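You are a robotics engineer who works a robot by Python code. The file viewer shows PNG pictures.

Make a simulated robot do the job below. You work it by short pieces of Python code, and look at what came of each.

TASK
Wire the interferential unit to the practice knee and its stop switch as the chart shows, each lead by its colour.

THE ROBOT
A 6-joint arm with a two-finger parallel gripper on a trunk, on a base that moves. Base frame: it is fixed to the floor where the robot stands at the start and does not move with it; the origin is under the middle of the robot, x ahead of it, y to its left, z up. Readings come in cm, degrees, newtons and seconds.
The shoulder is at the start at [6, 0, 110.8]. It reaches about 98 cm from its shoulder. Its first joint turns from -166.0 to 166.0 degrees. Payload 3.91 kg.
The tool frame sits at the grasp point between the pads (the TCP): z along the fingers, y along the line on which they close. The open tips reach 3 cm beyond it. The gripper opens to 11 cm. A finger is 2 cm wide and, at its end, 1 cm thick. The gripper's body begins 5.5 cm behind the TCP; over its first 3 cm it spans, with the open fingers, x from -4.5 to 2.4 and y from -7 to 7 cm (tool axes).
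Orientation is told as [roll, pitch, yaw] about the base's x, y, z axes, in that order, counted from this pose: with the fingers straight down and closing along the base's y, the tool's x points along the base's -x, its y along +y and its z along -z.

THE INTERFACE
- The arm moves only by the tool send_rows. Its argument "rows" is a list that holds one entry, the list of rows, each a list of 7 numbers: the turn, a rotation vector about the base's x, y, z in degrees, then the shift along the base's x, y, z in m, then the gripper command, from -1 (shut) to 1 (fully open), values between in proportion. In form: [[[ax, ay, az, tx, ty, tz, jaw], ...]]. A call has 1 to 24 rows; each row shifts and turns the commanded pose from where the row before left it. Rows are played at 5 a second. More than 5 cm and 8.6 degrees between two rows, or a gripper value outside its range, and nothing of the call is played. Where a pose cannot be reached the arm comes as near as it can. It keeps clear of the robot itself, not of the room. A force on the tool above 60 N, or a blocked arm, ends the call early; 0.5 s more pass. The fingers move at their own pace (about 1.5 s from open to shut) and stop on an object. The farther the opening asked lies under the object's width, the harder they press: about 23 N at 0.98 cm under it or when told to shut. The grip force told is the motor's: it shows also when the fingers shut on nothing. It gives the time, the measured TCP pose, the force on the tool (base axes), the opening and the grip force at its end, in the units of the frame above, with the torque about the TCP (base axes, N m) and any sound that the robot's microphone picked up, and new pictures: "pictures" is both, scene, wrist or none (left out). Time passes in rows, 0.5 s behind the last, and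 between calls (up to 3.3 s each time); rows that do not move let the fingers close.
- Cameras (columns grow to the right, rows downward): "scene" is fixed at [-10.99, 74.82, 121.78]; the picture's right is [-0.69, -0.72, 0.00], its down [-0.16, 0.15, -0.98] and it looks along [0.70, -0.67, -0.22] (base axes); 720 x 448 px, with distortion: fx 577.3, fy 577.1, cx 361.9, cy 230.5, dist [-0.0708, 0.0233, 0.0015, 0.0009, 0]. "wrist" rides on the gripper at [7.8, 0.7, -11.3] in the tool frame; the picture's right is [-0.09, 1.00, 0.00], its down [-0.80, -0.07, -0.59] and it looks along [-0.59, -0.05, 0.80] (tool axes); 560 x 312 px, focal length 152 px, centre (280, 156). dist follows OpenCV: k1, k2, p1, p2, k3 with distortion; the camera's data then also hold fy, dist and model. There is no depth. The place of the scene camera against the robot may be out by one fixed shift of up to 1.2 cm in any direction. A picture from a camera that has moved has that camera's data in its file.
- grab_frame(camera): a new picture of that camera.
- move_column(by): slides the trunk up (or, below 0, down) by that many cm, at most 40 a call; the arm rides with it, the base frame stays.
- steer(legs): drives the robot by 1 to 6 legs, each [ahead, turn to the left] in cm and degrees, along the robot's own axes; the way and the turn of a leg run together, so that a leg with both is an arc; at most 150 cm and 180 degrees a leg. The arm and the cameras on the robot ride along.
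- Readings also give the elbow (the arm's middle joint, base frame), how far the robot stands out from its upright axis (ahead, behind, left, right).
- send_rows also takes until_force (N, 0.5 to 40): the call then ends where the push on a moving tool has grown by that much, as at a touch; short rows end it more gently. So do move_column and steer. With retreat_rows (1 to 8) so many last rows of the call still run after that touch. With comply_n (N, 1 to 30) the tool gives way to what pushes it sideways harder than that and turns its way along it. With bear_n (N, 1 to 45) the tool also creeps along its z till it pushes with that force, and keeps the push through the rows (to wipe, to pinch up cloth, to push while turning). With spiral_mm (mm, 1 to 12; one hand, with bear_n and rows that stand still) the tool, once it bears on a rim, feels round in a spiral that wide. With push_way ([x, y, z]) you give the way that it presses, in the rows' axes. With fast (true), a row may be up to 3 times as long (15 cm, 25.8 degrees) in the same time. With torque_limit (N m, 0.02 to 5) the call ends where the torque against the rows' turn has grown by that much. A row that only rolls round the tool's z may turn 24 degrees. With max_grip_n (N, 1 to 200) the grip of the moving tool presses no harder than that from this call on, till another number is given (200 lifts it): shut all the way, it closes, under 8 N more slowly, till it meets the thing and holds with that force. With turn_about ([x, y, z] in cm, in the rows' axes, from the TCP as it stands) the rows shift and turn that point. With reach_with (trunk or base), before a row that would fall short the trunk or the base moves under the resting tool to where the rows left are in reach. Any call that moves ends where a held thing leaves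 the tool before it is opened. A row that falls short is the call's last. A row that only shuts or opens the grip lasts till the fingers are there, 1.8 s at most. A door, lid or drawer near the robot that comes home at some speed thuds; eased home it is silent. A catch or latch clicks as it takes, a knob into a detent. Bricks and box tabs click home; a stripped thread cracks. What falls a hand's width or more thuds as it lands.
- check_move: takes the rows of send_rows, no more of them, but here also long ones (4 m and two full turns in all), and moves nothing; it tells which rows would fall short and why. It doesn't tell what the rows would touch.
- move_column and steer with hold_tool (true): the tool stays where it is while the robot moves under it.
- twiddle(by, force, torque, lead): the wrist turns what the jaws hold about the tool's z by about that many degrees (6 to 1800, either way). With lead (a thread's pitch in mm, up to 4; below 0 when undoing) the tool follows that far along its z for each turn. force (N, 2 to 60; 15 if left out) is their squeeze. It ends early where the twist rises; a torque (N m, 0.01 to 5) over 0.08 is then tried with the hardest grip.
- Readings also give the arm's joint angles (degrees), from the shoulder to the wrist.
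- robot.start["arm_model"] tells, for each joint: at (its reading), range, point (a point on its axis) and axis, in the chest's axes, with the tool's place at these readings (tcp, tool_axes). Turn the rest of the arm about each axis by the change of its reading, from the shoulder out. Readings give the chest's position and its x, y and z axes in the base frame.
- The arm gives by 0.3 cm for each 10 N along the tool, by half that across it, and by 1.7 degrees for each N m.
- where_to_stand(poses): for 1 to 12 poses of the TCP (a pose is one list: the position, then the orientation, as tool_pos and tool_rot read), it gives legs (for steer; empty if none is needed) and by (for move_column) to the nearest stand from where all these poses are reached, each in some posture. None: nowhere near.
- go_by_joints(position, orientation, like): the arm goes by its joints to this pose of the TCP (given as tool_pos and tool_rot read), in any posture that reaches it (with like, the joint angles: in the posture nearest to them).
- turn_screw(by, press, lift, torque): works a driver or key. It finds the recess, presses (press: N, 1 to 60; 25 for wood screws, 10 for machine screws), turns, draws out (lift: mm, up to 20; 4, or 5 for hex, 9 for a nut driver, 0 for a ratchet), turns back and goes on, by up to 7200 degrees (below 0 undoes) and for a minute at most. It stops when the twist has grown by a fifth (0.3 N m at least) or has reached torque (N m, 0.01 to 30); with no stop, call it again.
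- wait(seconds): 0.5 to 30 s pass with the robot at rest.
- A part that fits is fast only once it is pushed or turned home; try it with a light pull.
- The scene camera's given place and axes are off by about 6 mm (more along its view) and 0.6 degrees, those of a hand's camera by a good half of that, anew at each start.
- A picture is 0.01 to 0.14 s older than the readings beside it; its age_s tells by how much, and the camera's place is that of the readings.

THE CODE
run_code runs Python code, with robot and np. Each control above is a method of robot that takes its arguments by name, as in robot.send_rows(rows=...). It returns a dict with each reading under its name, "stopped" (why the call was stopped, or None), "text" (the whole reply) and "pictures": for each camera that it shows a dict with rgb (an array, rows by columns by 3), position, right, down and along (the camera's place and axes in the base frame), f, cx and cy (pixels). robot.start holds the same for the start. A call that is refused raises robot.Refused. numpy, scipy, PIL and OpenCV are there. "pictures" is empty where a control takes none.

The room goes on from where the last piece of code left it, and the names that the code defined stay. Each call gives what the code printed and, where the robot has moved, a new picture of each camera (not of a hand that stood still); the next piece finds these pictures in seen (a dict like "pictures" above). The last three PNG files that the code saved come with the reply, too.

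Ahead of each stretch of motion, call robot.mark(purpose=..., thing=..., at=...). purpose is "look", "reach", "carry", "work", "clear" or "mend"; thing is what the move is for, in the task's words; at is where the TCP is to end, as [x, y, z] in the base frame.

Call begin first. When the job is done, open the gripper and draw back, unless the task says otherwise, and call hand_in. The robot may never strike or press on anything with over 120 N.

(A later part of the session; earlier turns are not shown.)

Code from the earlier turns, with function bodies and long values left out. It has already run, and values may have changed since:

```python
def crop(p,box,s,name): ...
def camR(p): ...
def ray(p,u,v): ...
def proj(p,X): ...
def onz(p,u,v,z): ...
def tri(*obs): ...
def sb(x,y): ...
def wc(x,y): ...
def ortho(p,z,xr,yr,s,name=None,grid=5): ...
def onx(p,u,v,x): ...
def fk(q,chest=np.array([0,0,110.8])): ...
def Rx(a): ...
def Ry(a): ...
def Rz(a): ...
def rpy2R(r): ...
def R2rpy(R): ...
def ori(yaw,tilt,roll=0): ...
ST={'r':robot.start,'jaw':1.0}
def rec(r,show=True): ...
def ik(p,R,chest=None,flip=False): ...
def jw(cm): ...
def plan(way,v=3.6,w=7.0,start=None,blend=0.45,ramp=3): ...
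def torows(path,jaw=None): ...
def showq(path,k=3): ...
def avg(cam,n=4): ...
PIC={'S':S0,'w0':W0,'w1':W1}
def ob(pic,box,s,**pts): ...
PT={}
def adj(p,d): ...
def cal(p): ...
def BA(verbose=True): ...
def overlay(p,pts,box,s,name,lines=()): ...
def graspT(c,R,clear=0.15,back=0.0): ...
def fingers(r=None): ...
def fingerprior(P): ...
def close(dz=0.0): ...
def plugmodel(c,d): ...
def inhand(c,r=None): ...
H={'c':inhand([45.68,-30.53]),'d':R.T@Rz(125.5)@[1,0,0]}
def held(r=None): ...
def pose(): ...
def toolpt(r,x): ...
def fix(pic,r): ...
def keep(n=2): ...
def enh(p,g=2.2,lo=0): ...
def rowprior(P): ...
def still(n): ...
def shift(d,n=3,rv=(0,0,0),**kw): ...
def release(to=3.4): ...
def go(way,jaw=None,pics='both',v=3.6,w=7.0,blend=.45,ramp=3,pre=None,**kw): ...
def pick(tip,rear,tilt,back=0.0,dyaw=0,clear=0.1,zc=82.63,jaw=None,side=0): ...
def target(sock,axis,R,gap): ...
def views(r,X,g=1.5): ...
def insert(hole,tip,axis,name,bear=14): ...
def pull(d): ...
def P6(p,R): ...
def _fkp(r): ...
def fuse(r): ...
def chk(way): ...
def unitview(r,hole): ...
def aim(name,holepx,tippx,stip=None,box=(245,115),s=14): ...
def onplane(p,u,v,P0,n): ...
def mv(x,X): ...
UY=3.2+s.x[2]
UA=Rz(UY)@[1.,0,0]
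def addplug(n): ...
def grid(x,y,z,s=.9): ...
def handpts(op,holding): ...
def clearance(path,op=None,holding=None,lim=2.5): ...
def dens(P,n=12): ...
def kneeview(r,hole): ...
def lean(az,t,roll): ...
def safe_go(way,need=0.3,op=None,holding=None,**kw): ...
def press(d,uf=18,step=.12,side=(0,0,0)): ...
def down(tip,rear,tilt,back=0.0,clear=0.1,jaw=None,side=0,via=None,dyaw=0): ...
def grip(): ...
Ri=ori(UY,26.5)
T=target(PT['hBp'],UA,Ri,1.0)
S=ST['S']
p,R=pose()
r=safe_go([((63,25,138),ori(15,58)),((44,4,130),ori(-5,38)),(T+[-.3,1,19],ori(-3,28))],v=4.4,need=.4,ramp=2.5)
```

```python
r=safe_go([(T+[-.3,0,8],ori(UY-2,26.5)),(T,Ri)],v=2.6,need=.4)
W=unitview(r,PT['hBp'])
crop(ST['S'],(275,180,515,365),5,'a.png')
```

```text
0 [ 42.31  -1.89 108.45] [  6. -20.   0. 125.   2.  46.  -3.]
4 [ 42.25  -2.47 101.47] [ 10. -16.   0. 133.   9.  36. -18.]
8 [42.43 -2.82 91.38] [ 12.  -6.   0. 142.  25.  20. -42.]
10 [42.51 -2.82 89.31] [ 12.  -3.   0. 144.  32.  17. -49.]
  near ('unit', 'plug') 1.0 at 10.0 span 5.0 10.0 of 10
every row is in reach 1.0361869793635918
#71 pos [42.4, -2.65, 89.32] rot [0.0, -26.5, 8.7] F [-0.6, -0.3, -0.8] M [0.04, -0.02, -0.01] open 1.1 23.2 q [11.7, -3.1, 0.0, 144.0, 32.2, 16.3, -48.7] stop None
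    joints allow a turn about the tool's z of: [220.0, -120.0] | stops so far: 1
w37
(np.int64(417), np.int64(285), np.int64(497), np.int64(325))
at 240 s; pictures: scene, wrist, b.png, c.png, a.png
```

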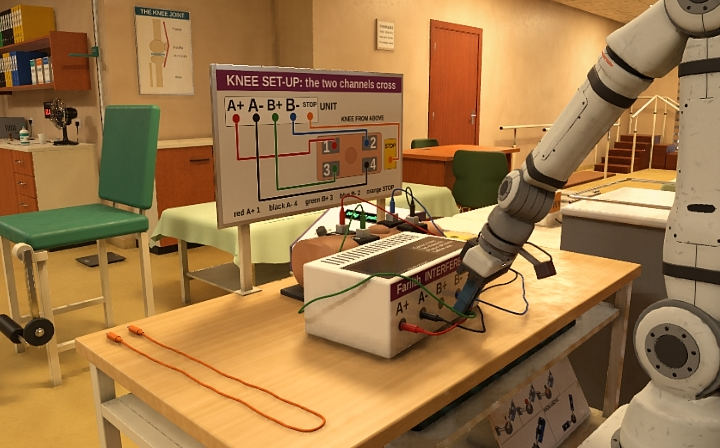

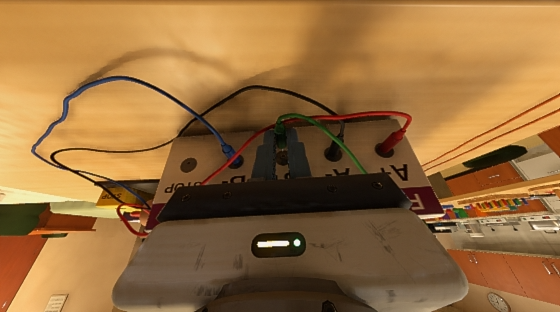

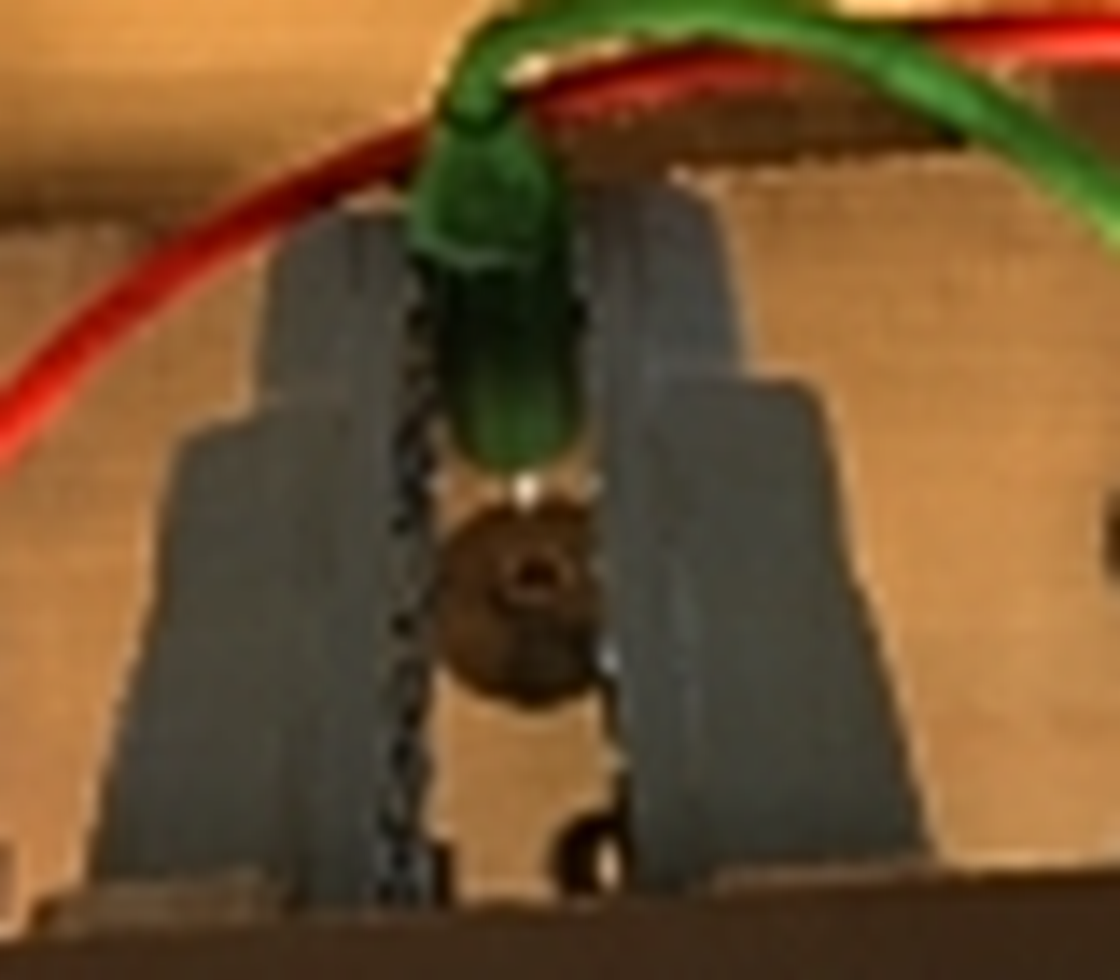

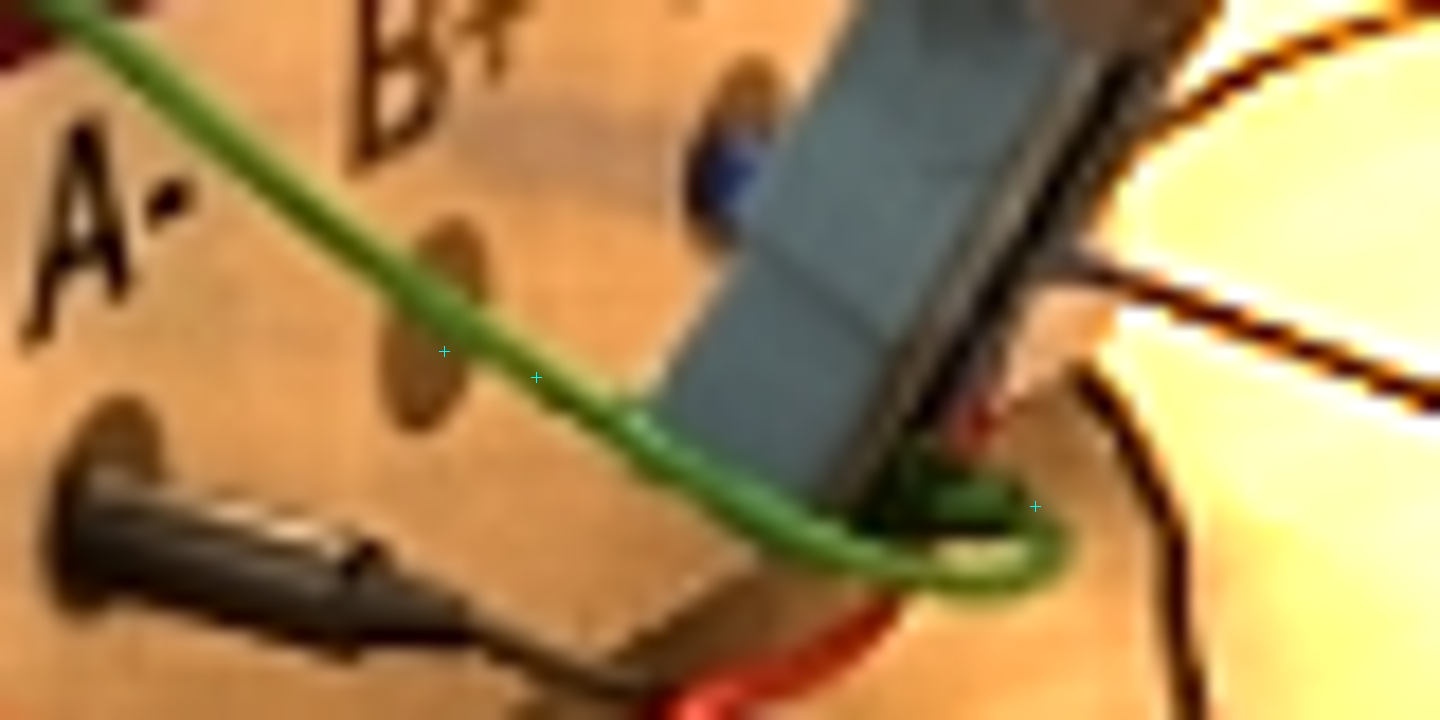

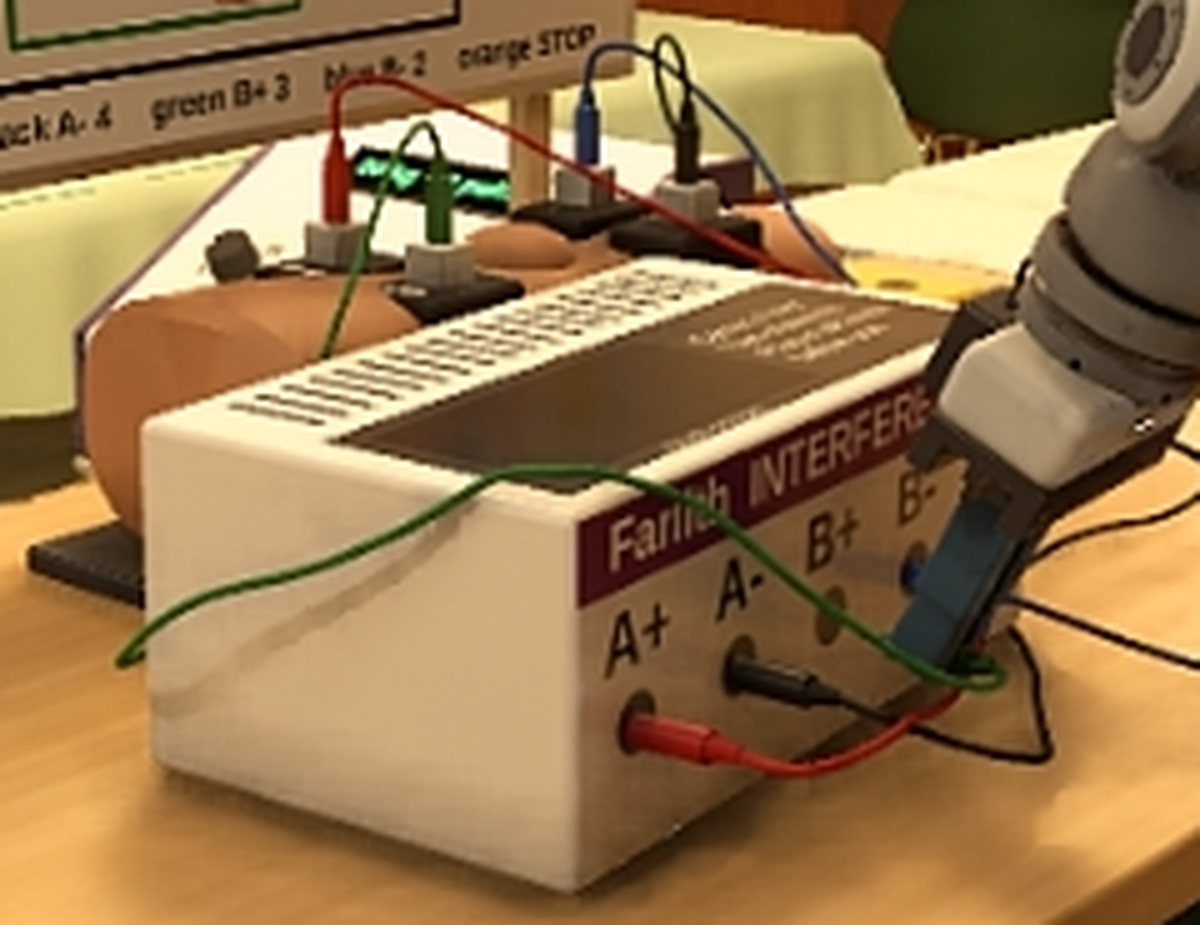

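```python
h,t=aim('hBp',(537,572),(527,500))
if np.linalg.norm(np.cross(h-t,UA))<.4:
    r=insert(h,t,UA,'green lead into B+',bear=13)
    if 'snap' in str(r.get('heard')): r=pull(.26)
ortho(cal(PIC['w31']),82.63,(79,90),(34,46),70,'c.png',1)
```

```text
model [47.39 -1.96 87.05] [46.29 -2.15 86.92] [1.1  0.18 0.13]
#72 pos [43.36, -2.57, 89.35] rot [0.0, -26.5, 8.7] F [0.1, 0.2, 0.8] M [0.0, 0.02, -0.06] open 1.1 23.1 q [11.0, -2.0, 0.0, 142.7, 31.1, 16.3, -47.1] stop None
    joints allow a turn about the tool's z of: [220.0, -120.0] | stops so far: 1
#73 pos [45.05, -2.25, 89.69] rot [-0.2, -23.8, 8.9] F [-3.8, -1.7, 0.5] M [-0.04, 0.03, -0.05] open 1.1 23.2 q [9.3, 0.3, 0.0, 138.5, 20.3, 19.4, -35.1] stop stopped in row 10: it sank and bears again, or is held from two sides; the commanded pose is now the measured one
    mean force: [-5.54, -0.9, 1.93] | joints allow a turn about the tool's z of: [210.0, -140.0] | the tool went since the first touch: [1.35, 0.22, 0.25] | heard: snap | stops so far: 1 | stopped in row 10: it sank and bears again, or is held from two sides; the commanded pose is now the measured one
tip-hole [1.37 0.25 0.03] depth 1.3924056275171408
#74 pos [45.05, -2.27, 89.68] rot [-0.2, -24.0, 9.0] F [1.4, 1.5, -0.3] M [0.06, -0.05, 0.04] open 1.1 23.0 q [9.5, 0.2, 0.0, 138.7, 21.4, 19.3, -36.5] stop None
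    mean force: [1.63, 1.54, 0.18] | joints allow a turn about the tool's z of: [210.0, -130.0] | stops so far: 1
pull N 1.8492357199585872 depth 1.3633551380175921
at 247 s; pictures: scene, wrist, a.png, b.png, c.png
```

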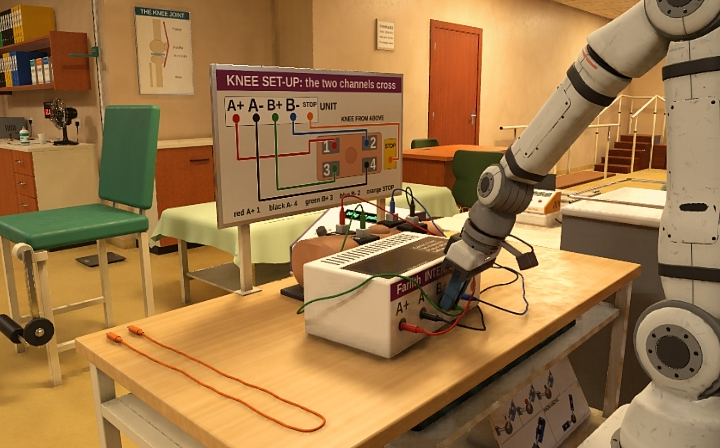

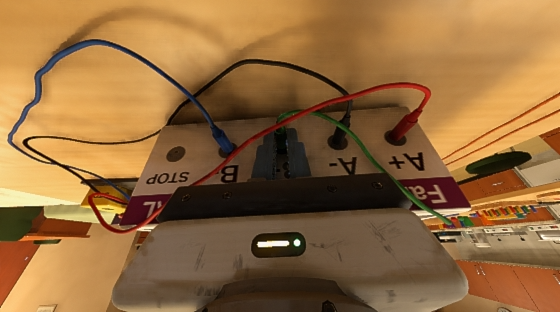

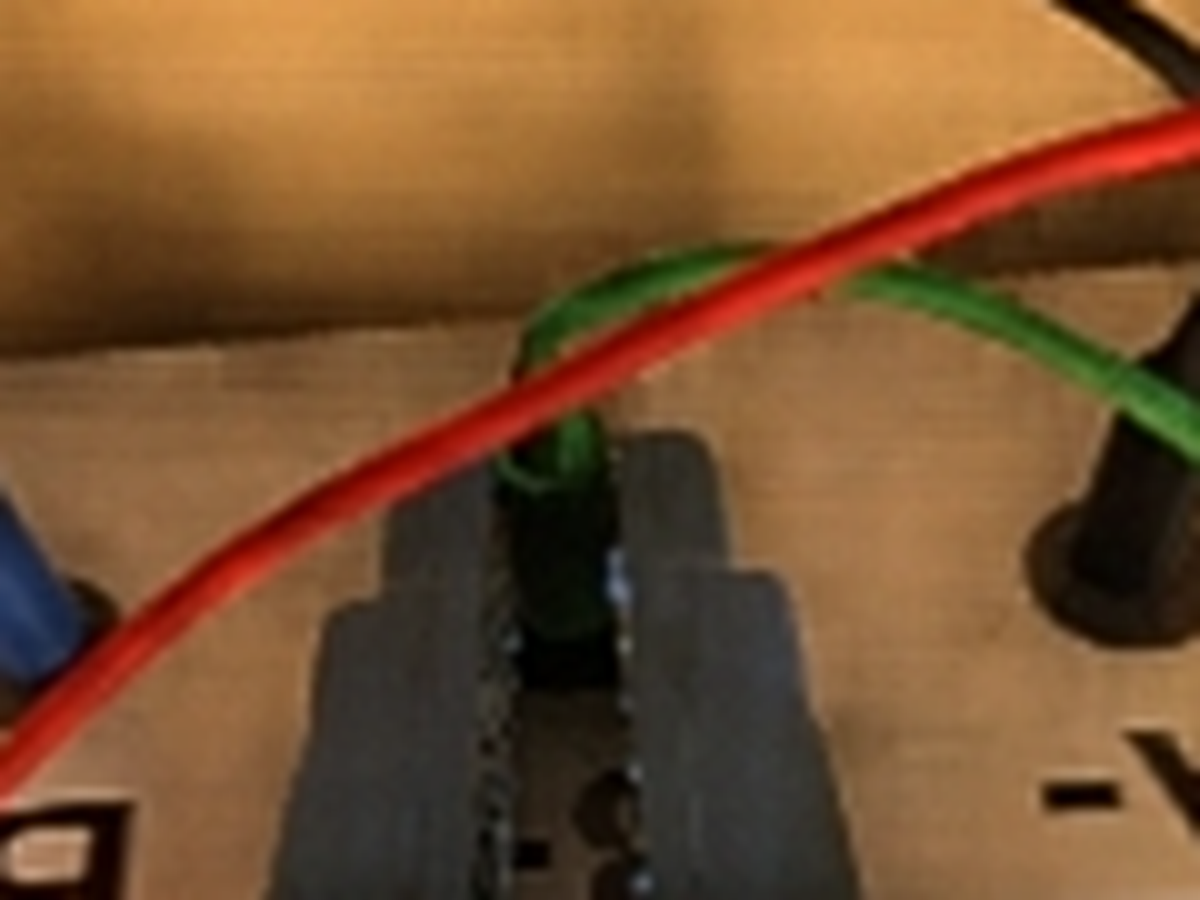

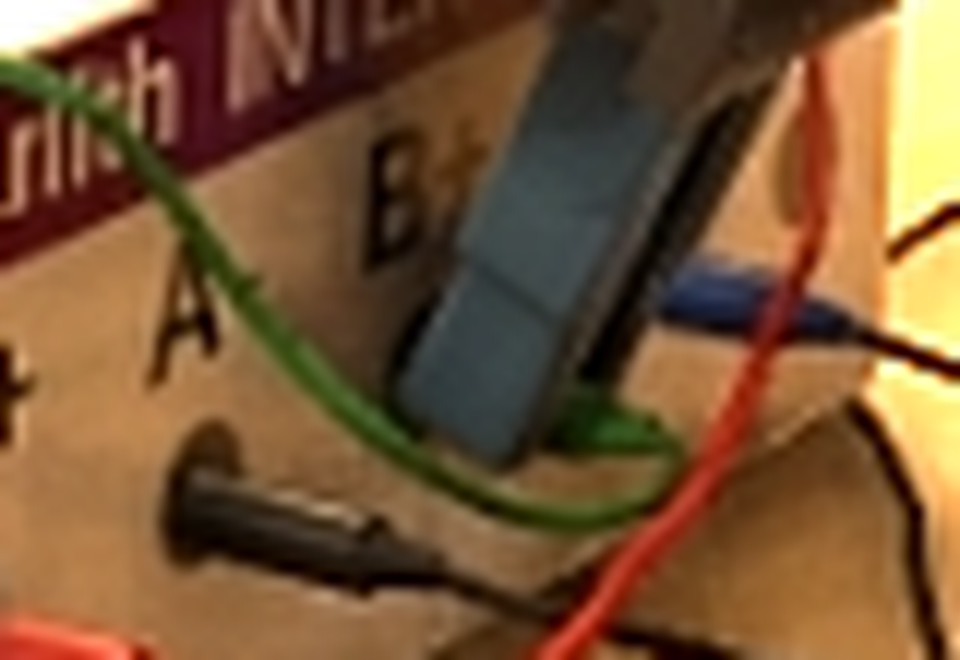

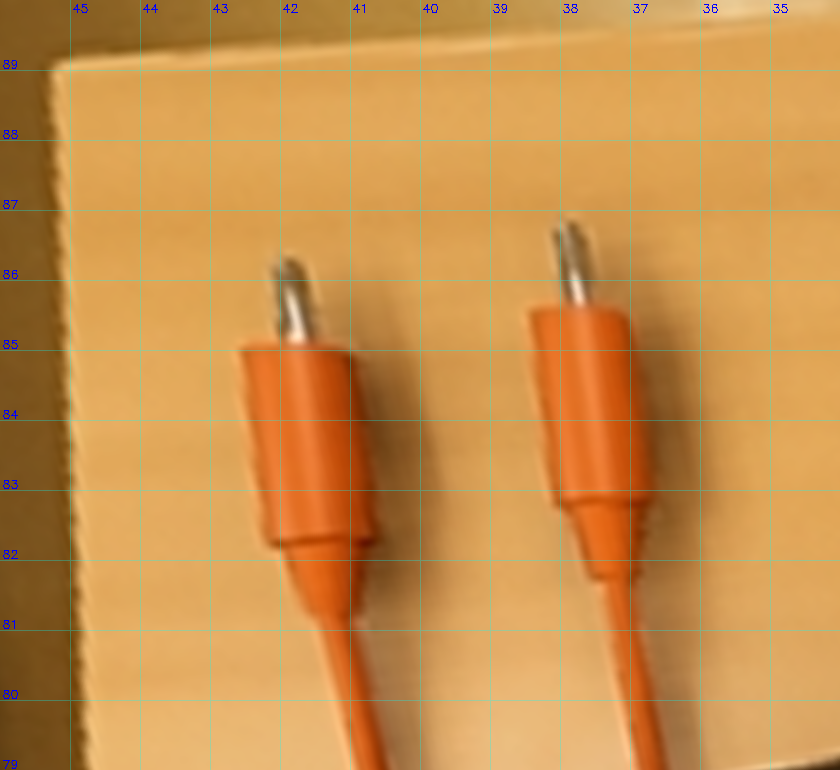

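```python
addplug('hBp')
p,R=pose();Rg=ori(7.8,32);G=graspT([83.65,37.47],Rg)
way=[(p+[-4.5,0,13],R),((60,21,105),ori(8,29)),(G+[-1.2,-.2,4.5],Rg)]
robot.mark(purpose='reach',thing='orange lead',at=list(map(float,G)))
r=safe_go(way,op=3.0,holding=False,pre=3.0,v=3.7,need=.15)
if r:
    W=keep()
    ortho(cal(W),82.63,(79,90),(33,45),70,'b.png',1)
    S=avg('scene',4)
    overlay(enh(S,1.4),[PT[n] for n in('Bp','St')],(385,240,505,345),9,'c.png')
```

```text
0 [45.   -2.32 89.65] [ 10.   0.   0. 139.  21.  19. -37.]
4 [41.96 -2.15 98.85] [ 10. -13.   0. 135.  12.  36. -27.]
8 [ 47.49   6.04 103.49] [ -5.  -9.   0. 123.   1.  40.  -3.]
12 [ 57.    16.96 103.8 ] [-18.   7.   0. 107.  -8.  39.  16.]
16 [66.91 26.11 99.95] [-24.  25.   0.  88. -13.  39.  25.]
20 [77.14 33.87 92.82] [-26.  47.   0.  61. -15.  43.  28.]
23 [81.5  37.14 89.72] [-27.  59.   0.  43. -14.  49.  27.]
  near ('unit', 'finger') 0.3 at 0.0 span 0.0 3.0 of 23
  near ('unit', 'body') 1.8 at 0.0 span 0.0 0.75 of 23
  near ('plug hBp', 'finger') 0.8 at 1.0 span 0.0 2.0 of 23
every row is in reach 0.47356243558287936
#75 pos [81.3, 37.19, 89.79] rot [-0.3, -31.6, 7.7] F [-0.5, 0.0, -0.5] M [-0.05, 0.02, -0.03] open 2.97 0.1 q [-27.4, 59.5, 0.0, 41.9, -14.3, 49.7, 27.0] stop None
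    joints allow a turn about the tool's z of: [140.0, -200.0] | stops so far: 1
w38
at 252 s; pictures: scene, wrist, b.png, c.png
```

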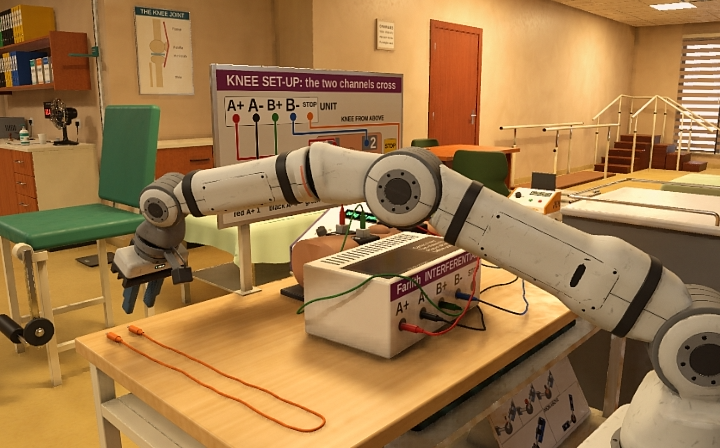

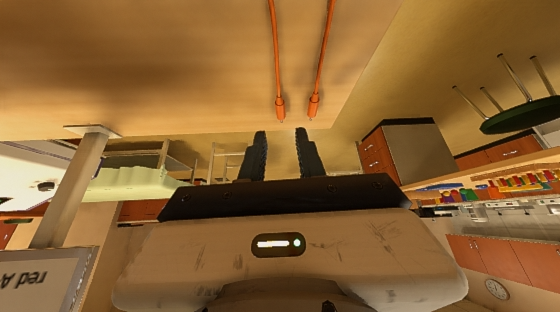

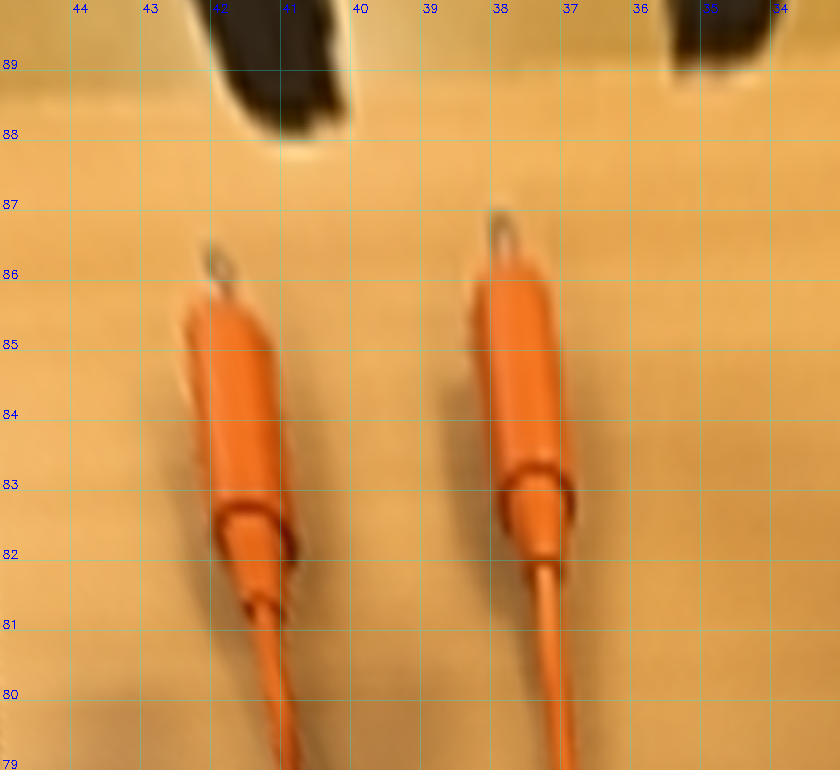

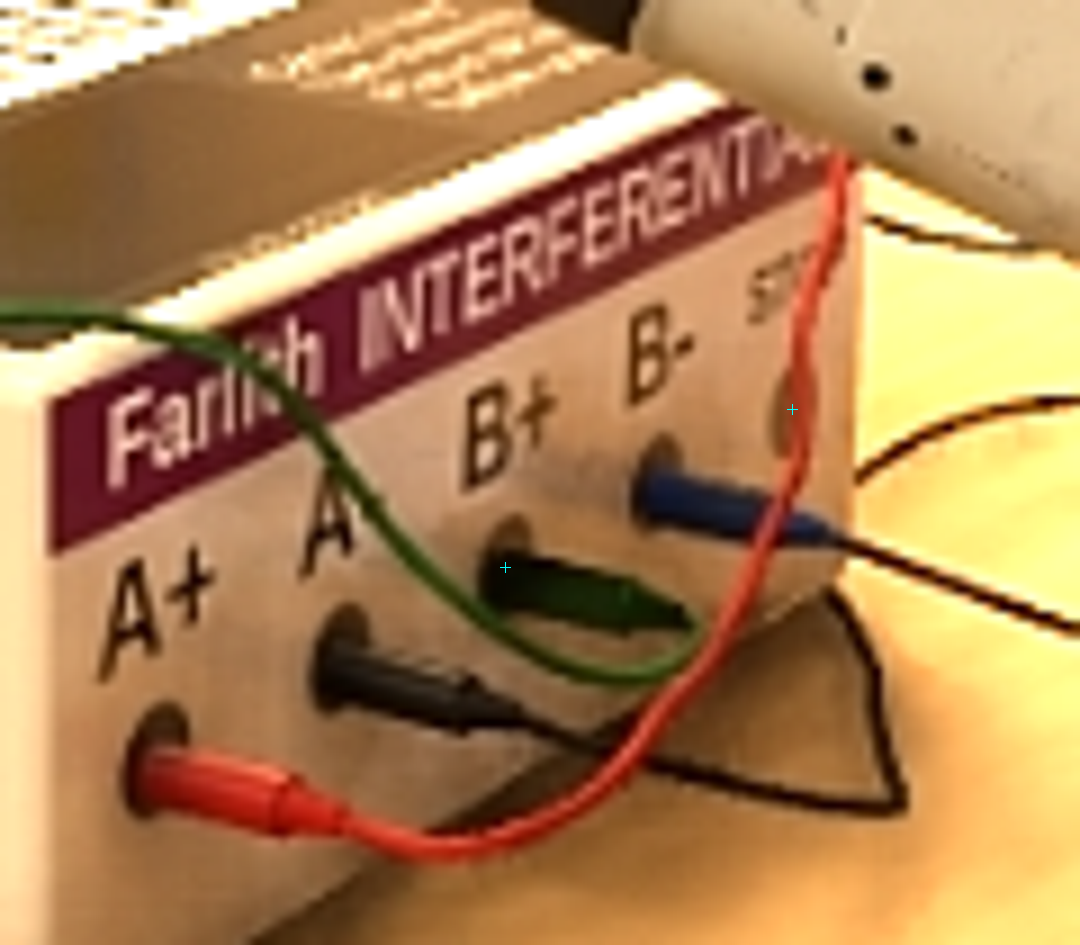

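```python
r=pick((86.95,37.9),(81.7,37.2),32,back=.45)
p,R=pose();Ri=ori(UY,33.5);T=target(PT['hSt'],UA,Ri,1.0)
way=[(p+[-5,-3,13],ori(5,33)),((58,5,113),ori(-15,34)),(T-UA*3.5+[0,-1,16],ori(0,33))]
path=plan(way,v=3.8);showq(path);clearance(path)
path=plan([(T-UA*3.5+[0,-.6,.6],Ri),(T,Ri)],start=way[-1],v=2.6);showq(path,2);clearance(path)
```

```text
len 5.296461082647544 az 7.5946433685914005 c [84.23 37.54]
#76 pos [82.87, 37.34, 85.06] rot [0.1, -32.0, 7.7] F [-0.1, 0.8, 1.2] M [0.0, 0.02, -0.04] open 2.96 0.1 q [-26.9, 64.9, 0.0, 38.6, -14.3, 47.1, 27.1] stop None
    joints allow a turn about the tool's z of: [140.0, -200.0] | stops so far: 1
#77 pos [82.86, 37.38, 85.05] rot [0.2, -32.2, 7.6] F [-0.9, 0.5, 1.6] M [0.02, -0.02, 0.02] open 1.07 23.1 q [-27.0, 64.7, 0.0, 39.0, -14.6, 46.7, 27.5] stop None
    mean force: [-0.58, -0.52, 1.92] | joints allow a turn about the tool's z of: [140.0, -200.0] | stops so far: 1
{'c': array([0.08, 0.  , 2.84]), 'd': array([-0.85,  0.  ,  0.53]), 'tip': array([-2.29,  0.  ,  4.33]), 'hole': array([47.39, -1.96, 87.05]), 'ax': array([0.99, 0.16, 0.  ])}
w39
0 [82.79 37.37 85.07] [-27.  64.   0.  40. -15.  46.  28.]
3 [80.62 36.07 90.72] [-27.  56.   0.  48. -16.  46.  29.]
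6 [76.23 31.91 98.93] [-26.  42.   0.  62. -17.  47.  32.]
9 [ 70.69  23.84 103.43] [-23.  27.   0.  80. -20.  44.  36.]
12 [ 65.07  15.49 107.67] [-18.  15.   0.  92. -20.  45.  37.]
15 [ 59.27   7.18 110.6 ] [-10.   3.   0. 102. -18.  45.  32.]
18 [ 53.06  -1.08 110.54] [  1.  -7.   0. 112.  -8.  41.  15.]
21 [ 46.51  -9.29 107.92] [ 19. -13.   0. 122.  11.  39. -19.]
24 [ 41.08 -16.03 105.52] [ 36. -14.   0. 127.  28.  43. -52.]
25 [ 40.57 -16.66 105.3 ] [ 38. -14.   0. 127.  29.  43. -54.]
  near ('table', 'finger') -0.0 at 0.0 span 0.0 1.75 of 25
  near ('table', 'plug') 0.0 at 0.0 span 0.0 1.75 of 25
0 [ 40.57 -16.66 105.3 ] [ 38. -14.   0. 127.  29.  43. -54.]
2 [ 40.57 -16.61 103.23] [ 38. -13.   0. 130.  31.  41. -59.]
4 [ 40.57 -16.48  98.33] [ 39.  -9.   0. 135.  40.  35. -71.]
6 [ 40.57 -16.35  93.17] [ 40.  -4.   0. 139.  51.  30. -88.]
8 [ 42.09 -15.76  89.63] [  38.    2.    0.  140.   62.   27. -100.]
10 [ 44.03 -15.12  89.3 ] [ 35.   4.   0. 138.  63.  25. -99.]
  near ('unit', 'plug') 1.0 at 10.0 span 8.5 10.0 of 10
at 256 s; pictures: scene, wrist, a.png, b.png
```

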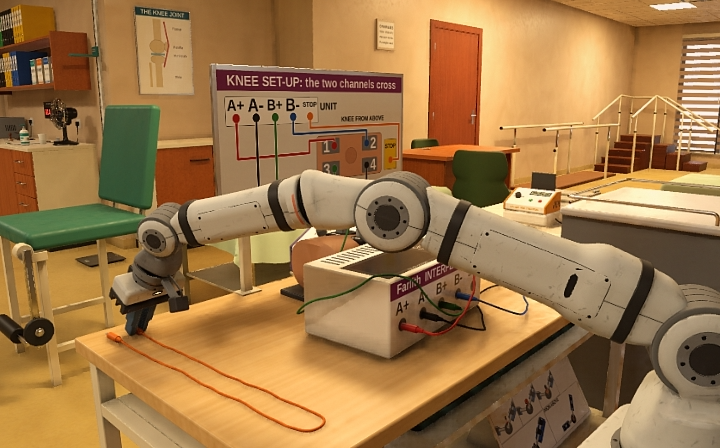

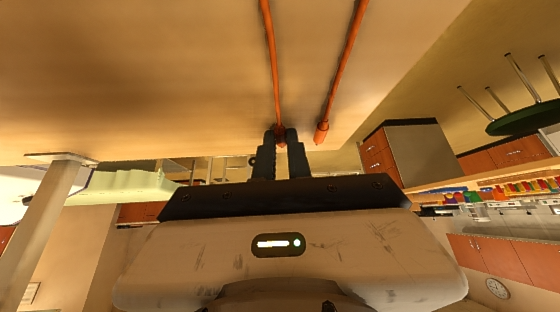

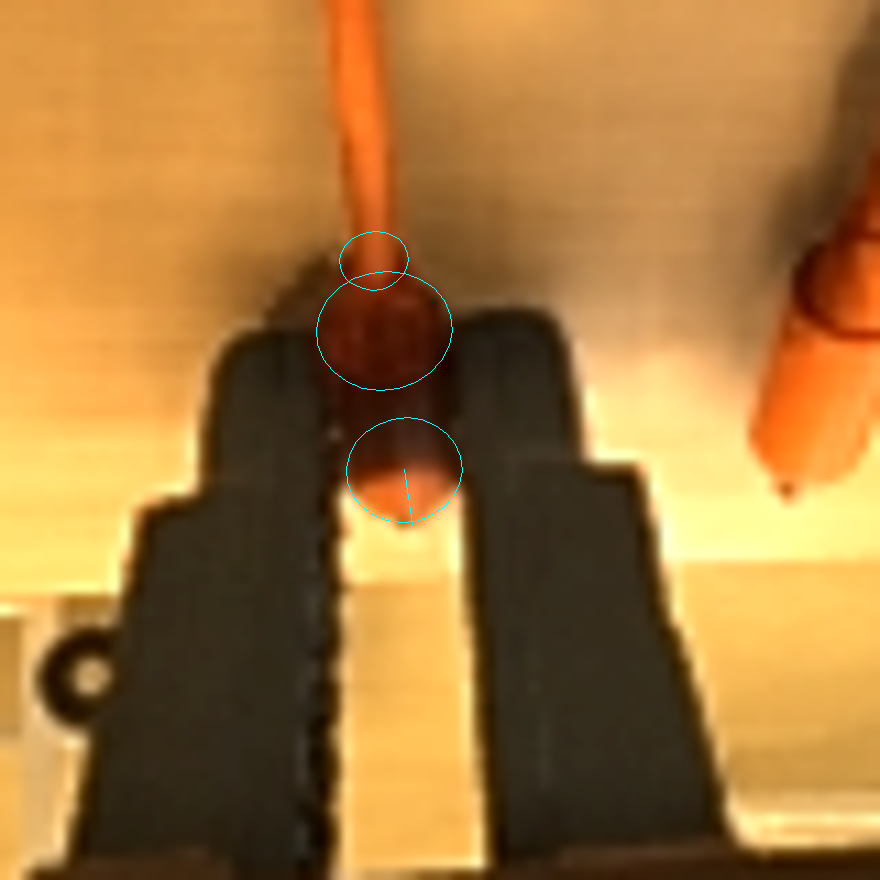

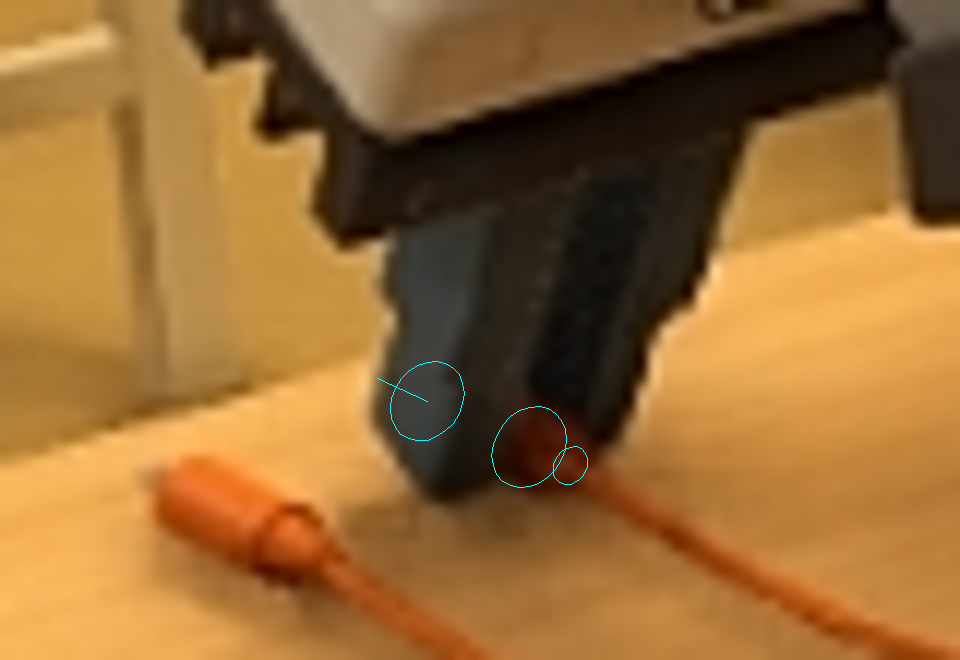

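```python
p,R=pose()[:2] if isinstance(pose(),tuple) else (pose(),None)
print(p, H)
print(way)
Sx=avg('scene',3)
from PIL import Image
Image.fromarray(Sx['rgb'].astype(np.uint8)).resize((1440,896),Image.LANCZOS).save('a.png')
```

```text
[82.79 37.37 85.07] {'c': array([0.08, 0.  , 2.84]), 'd': array([-0.85,  0.  ,  0.53]), 'tip': array([-2.29,  0.  ,  4.33]), 'hole': array([47.39, -1.96, 87.05]), 'ax': array([0.99, 0.16, 0.  ])}
[(array([77.79, 34.37, 98.07]), array([[-0.84, -0.09,  0.54],
       [-0.07,  1.  ,  0.05],
       [-0.54,  0.  , -0.84]])), ((58, 5, 113), array([[-0.8 ,  0.26,  0.54],
       [ 0.21,  0.97, -0.14],
       [-0.56,  0.  , -0.83]])), (array([ 40.57, -16.66, 105.3 ]), array([[-0.84,  0.  ,  0.54],
       [ 0.  ,  1.  ,  0.  ],
       [-0.54,  0.  , -0.84]]))]
at 256 s; pictures: a.png
```

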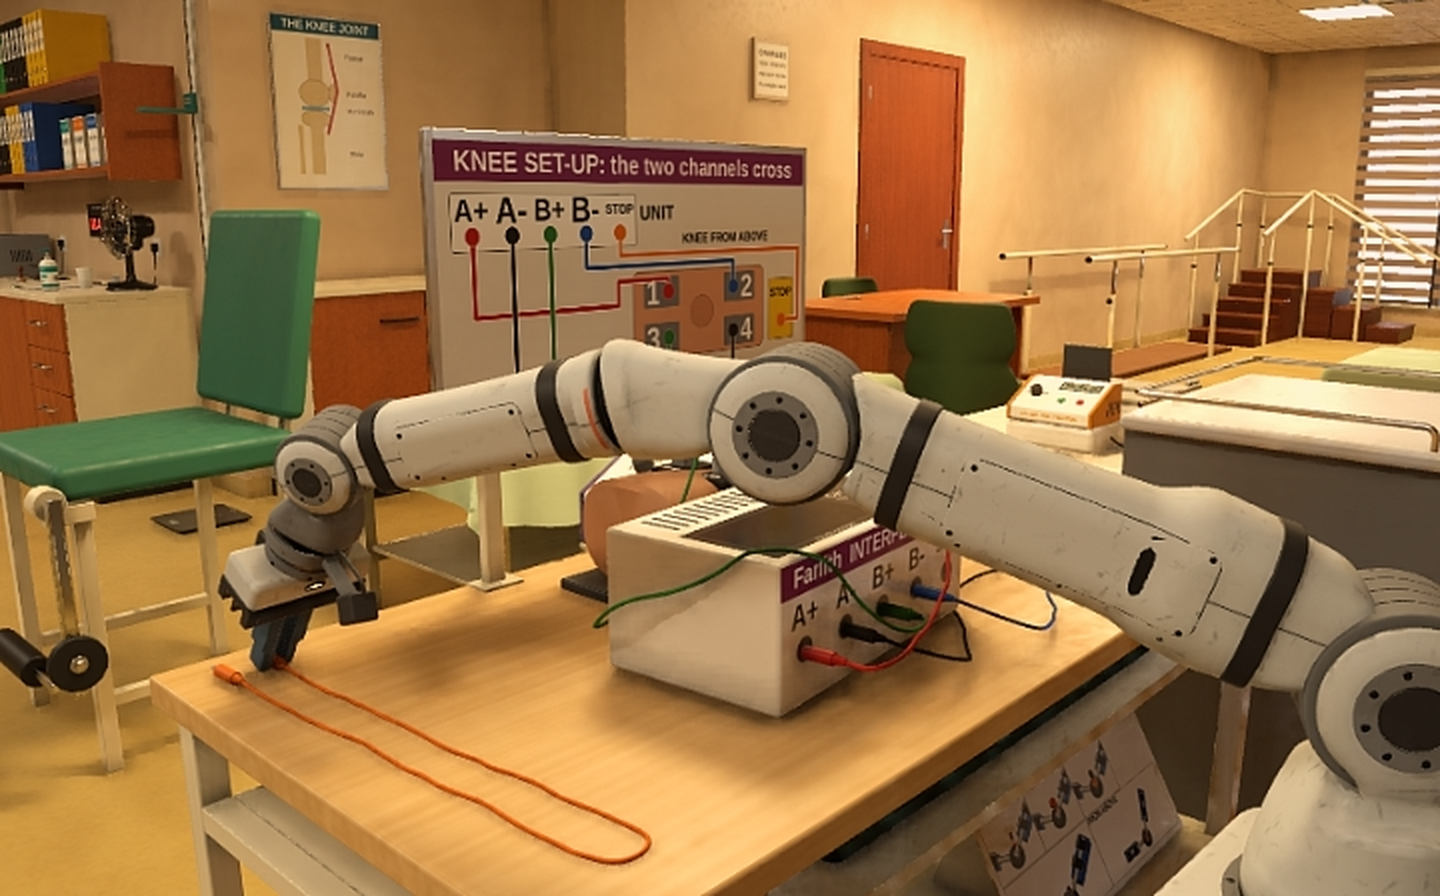

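```python
robot.mark(purpose='carry',thing='orange lead plug to the unit STOP socket',at=list(map(float,T)))
r=safe_go(way,need=.3,holding=True,v=4.1,pics='both')
print(r['text'][:900] if r else None)
```

```text
0 [82.79 37.37 85.07] [-27.  64.   0.  40. -15.  46.  28.]
4 [78.94 34.91 94.74] [-27.  50.   0.  53. -16.  47.  30.]
8 [ 71.34  24.79 102.94] [-23.  29.   0.  78. -20.  44.  36.]
12 [ 63.09  12.58 109.03] [-15.  11.   0.  95. -20.  45.  36.]
16 [ 54.25   0.45 110.78] [ -1.  -5.   0. 110. -11.  42.  19.]
20 [ 44.67 -11.56 107.11] [ 24. -14.   0. 124.  17.  39. -31.]
23 [ 40.57 -16.66 105.3 ] [ 38. -14.   0. 127.  29.  43. -54.]
  near ('table', 'finger') -0.0 at 0.0 span 0.0 1.75 of 23
  near ('table', 'plug') 0.0 at 0.0 span 0.0 1.75 of 23
every row is in reach 0.6376279239719334
#78 pos [40.51, -16.56, 105.13] rot [0.3, -33.3, -0.1] F [0.0, -0.7, 0.5] M [0.01, -0.01, 0.01] open 1.07 22.9 q [38.3, -14.1, 0.0, 127.6, 29.6, 43.0, -55.1] stop None
    joints allow a turn about the tool's z of: [220.0, -110.0] | stops so far: 1
clock: 260.5
tool_pos: [40.51, -16.56, 105.13]
tool_rot: [0.3, -33.3, -0.1]
contact_force: [0.0, -0.7, 0.5]
moment: [0.01, -0.01, 0.01]
opening: 1.07
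grip_force: 22.9
joint angles: [38.3, -14.1, 0.0, 127.6, 29.6, 43.0, -55.1]
elbow: [1.01, 4.95, 133.39]
joints allow a turn about the tool's z of: [220.0, -110.0]
trunk travel left (down, up): [-36.3, 24.7]
robot x, y, heading: [0.05, 1.23, 0.9]
stands out: [42.8, 26.0, 26.3, 26.3]
chest position: [0.08, 1.03, 93.79]
chest axes: [[0.9999, 0.0147, -0.0001], [-0.0147, 0.9999, 0.0001], [0.0001, -0.0001, 1.0]]
stops so far: 1
at 261 s; pictures: scene, wrist
```

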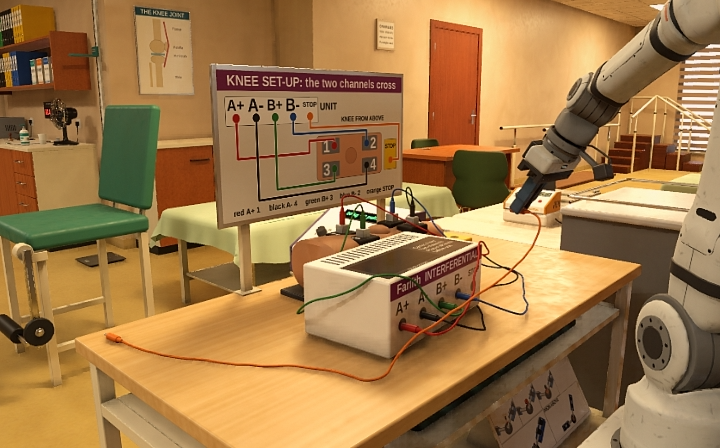

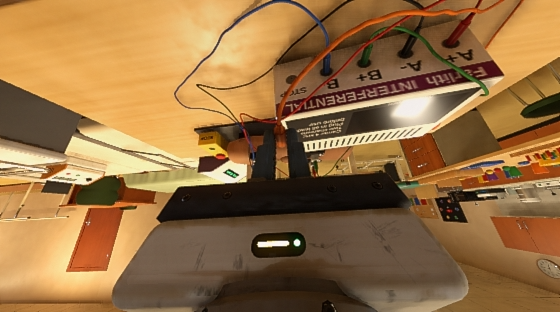

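```python
W=keep(5);S=avg('scene',5)
crop(enh(W,1.5),(160,0,520,190),4,'a.png')
crop(enh(S,1.3),(340,180,580,400),5,'b.png')
```

```text
w40
at 261 s; pictures: a.png, b.png
```

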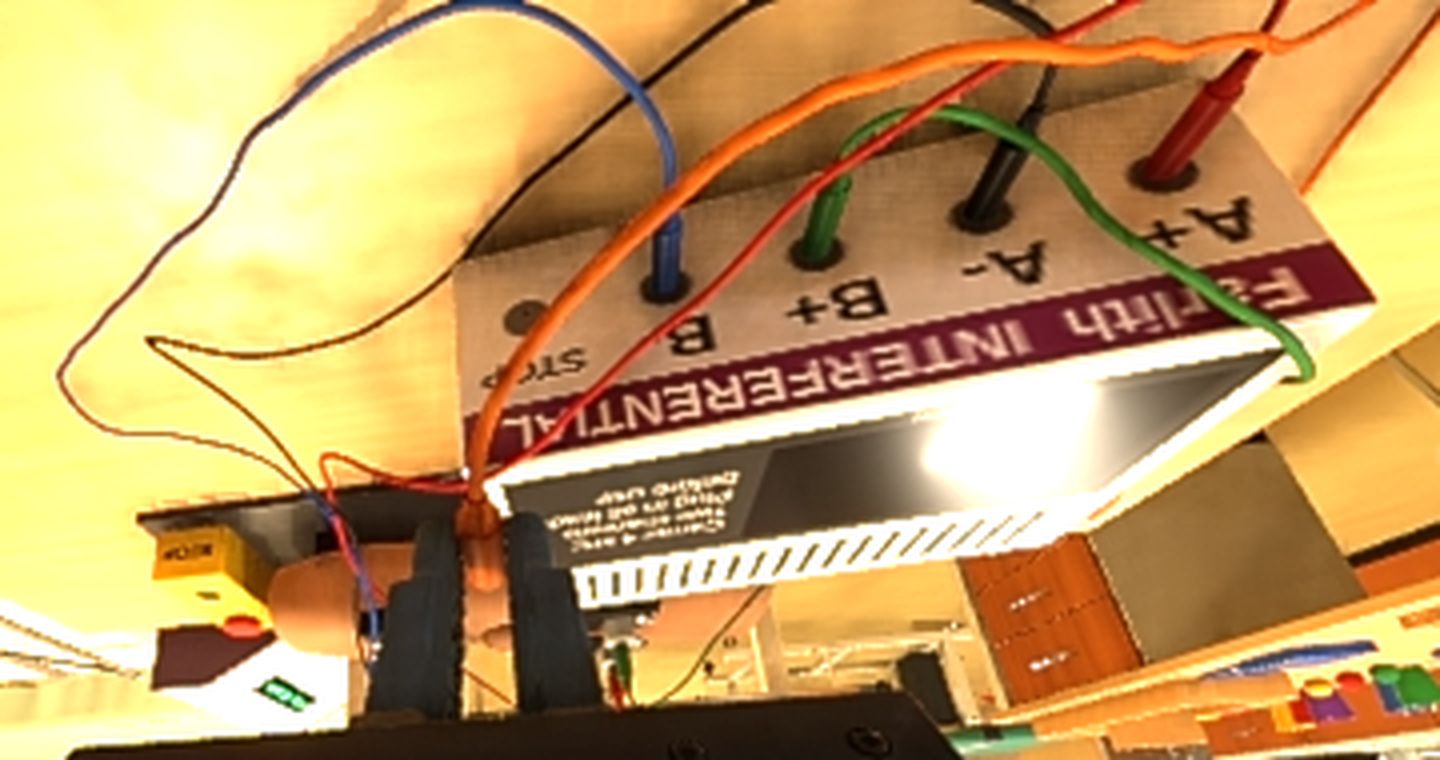

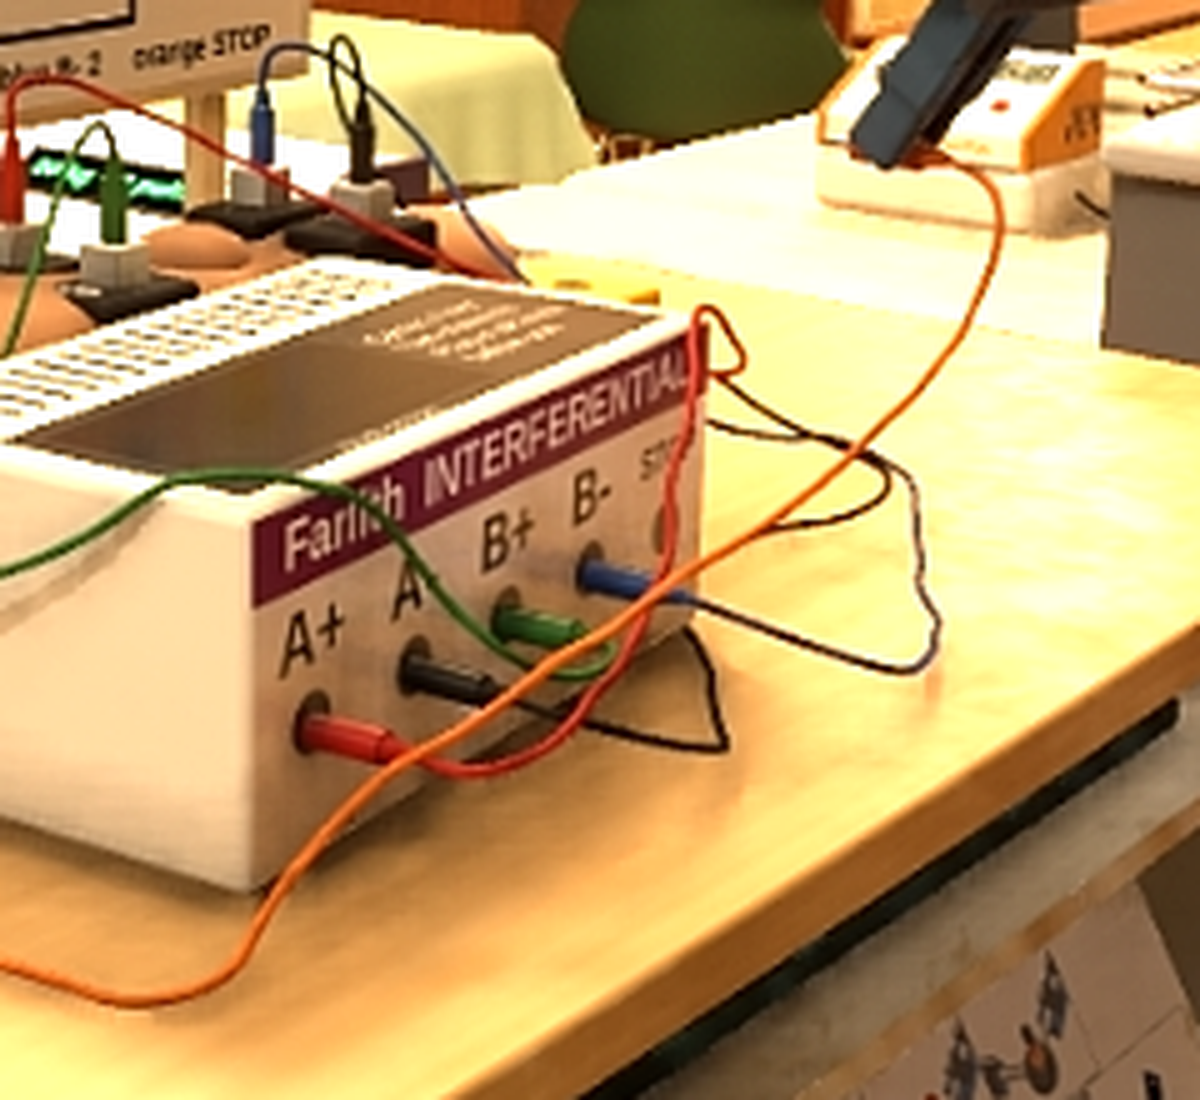

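```python
r=safe_go([(T-UA*3.5+[0,-.6,.6],Ri),(T,Ri)],need=.15,holding=True,v=2.6,pics='both')
if r: W=unitview(r,PT['hSt'])
```

```text
0 [ 40.59 -16.62 105.12] [ 38. -14.   0. 128.  30.  43. -55.]
4 [ 40.58 -16.46  98.22] [ 39.  -9.   0. 135.  40.  35. -72.]
8 [ 42.11 -15.75  89.63] [  38.    2.    0.  140.   62.   27. -100.]
10 [ 44.03 -15.12  89.3 ] [ 35.   4.   0. 138.  63.  25. -99.]
  near ('unit', 'plug') 1.0 at 10.0 span 8.5 10.0 of 10
every row is in reach 1.0407219448086362
#79 pos [44.13, -15.14, 89.45] rot [0.0, -33.2, 8.7] F [0.0, 0.4, -0.3] M [-0.01, 0.01, -0.05] open 1.07 23.0 q [34.5, 4.2, 0.0, 137.8, 62.0, 24.8, -97.0] stop None
    joints allow a turn about the tool's z of: [270.0, -70.0] | stops so far: 1
w41
(np.int64(448), np.int64(267), np.int64(528), np.int64(307))
at 263 s; pictures: scene, wrist, a.png, b.png, c.png
```

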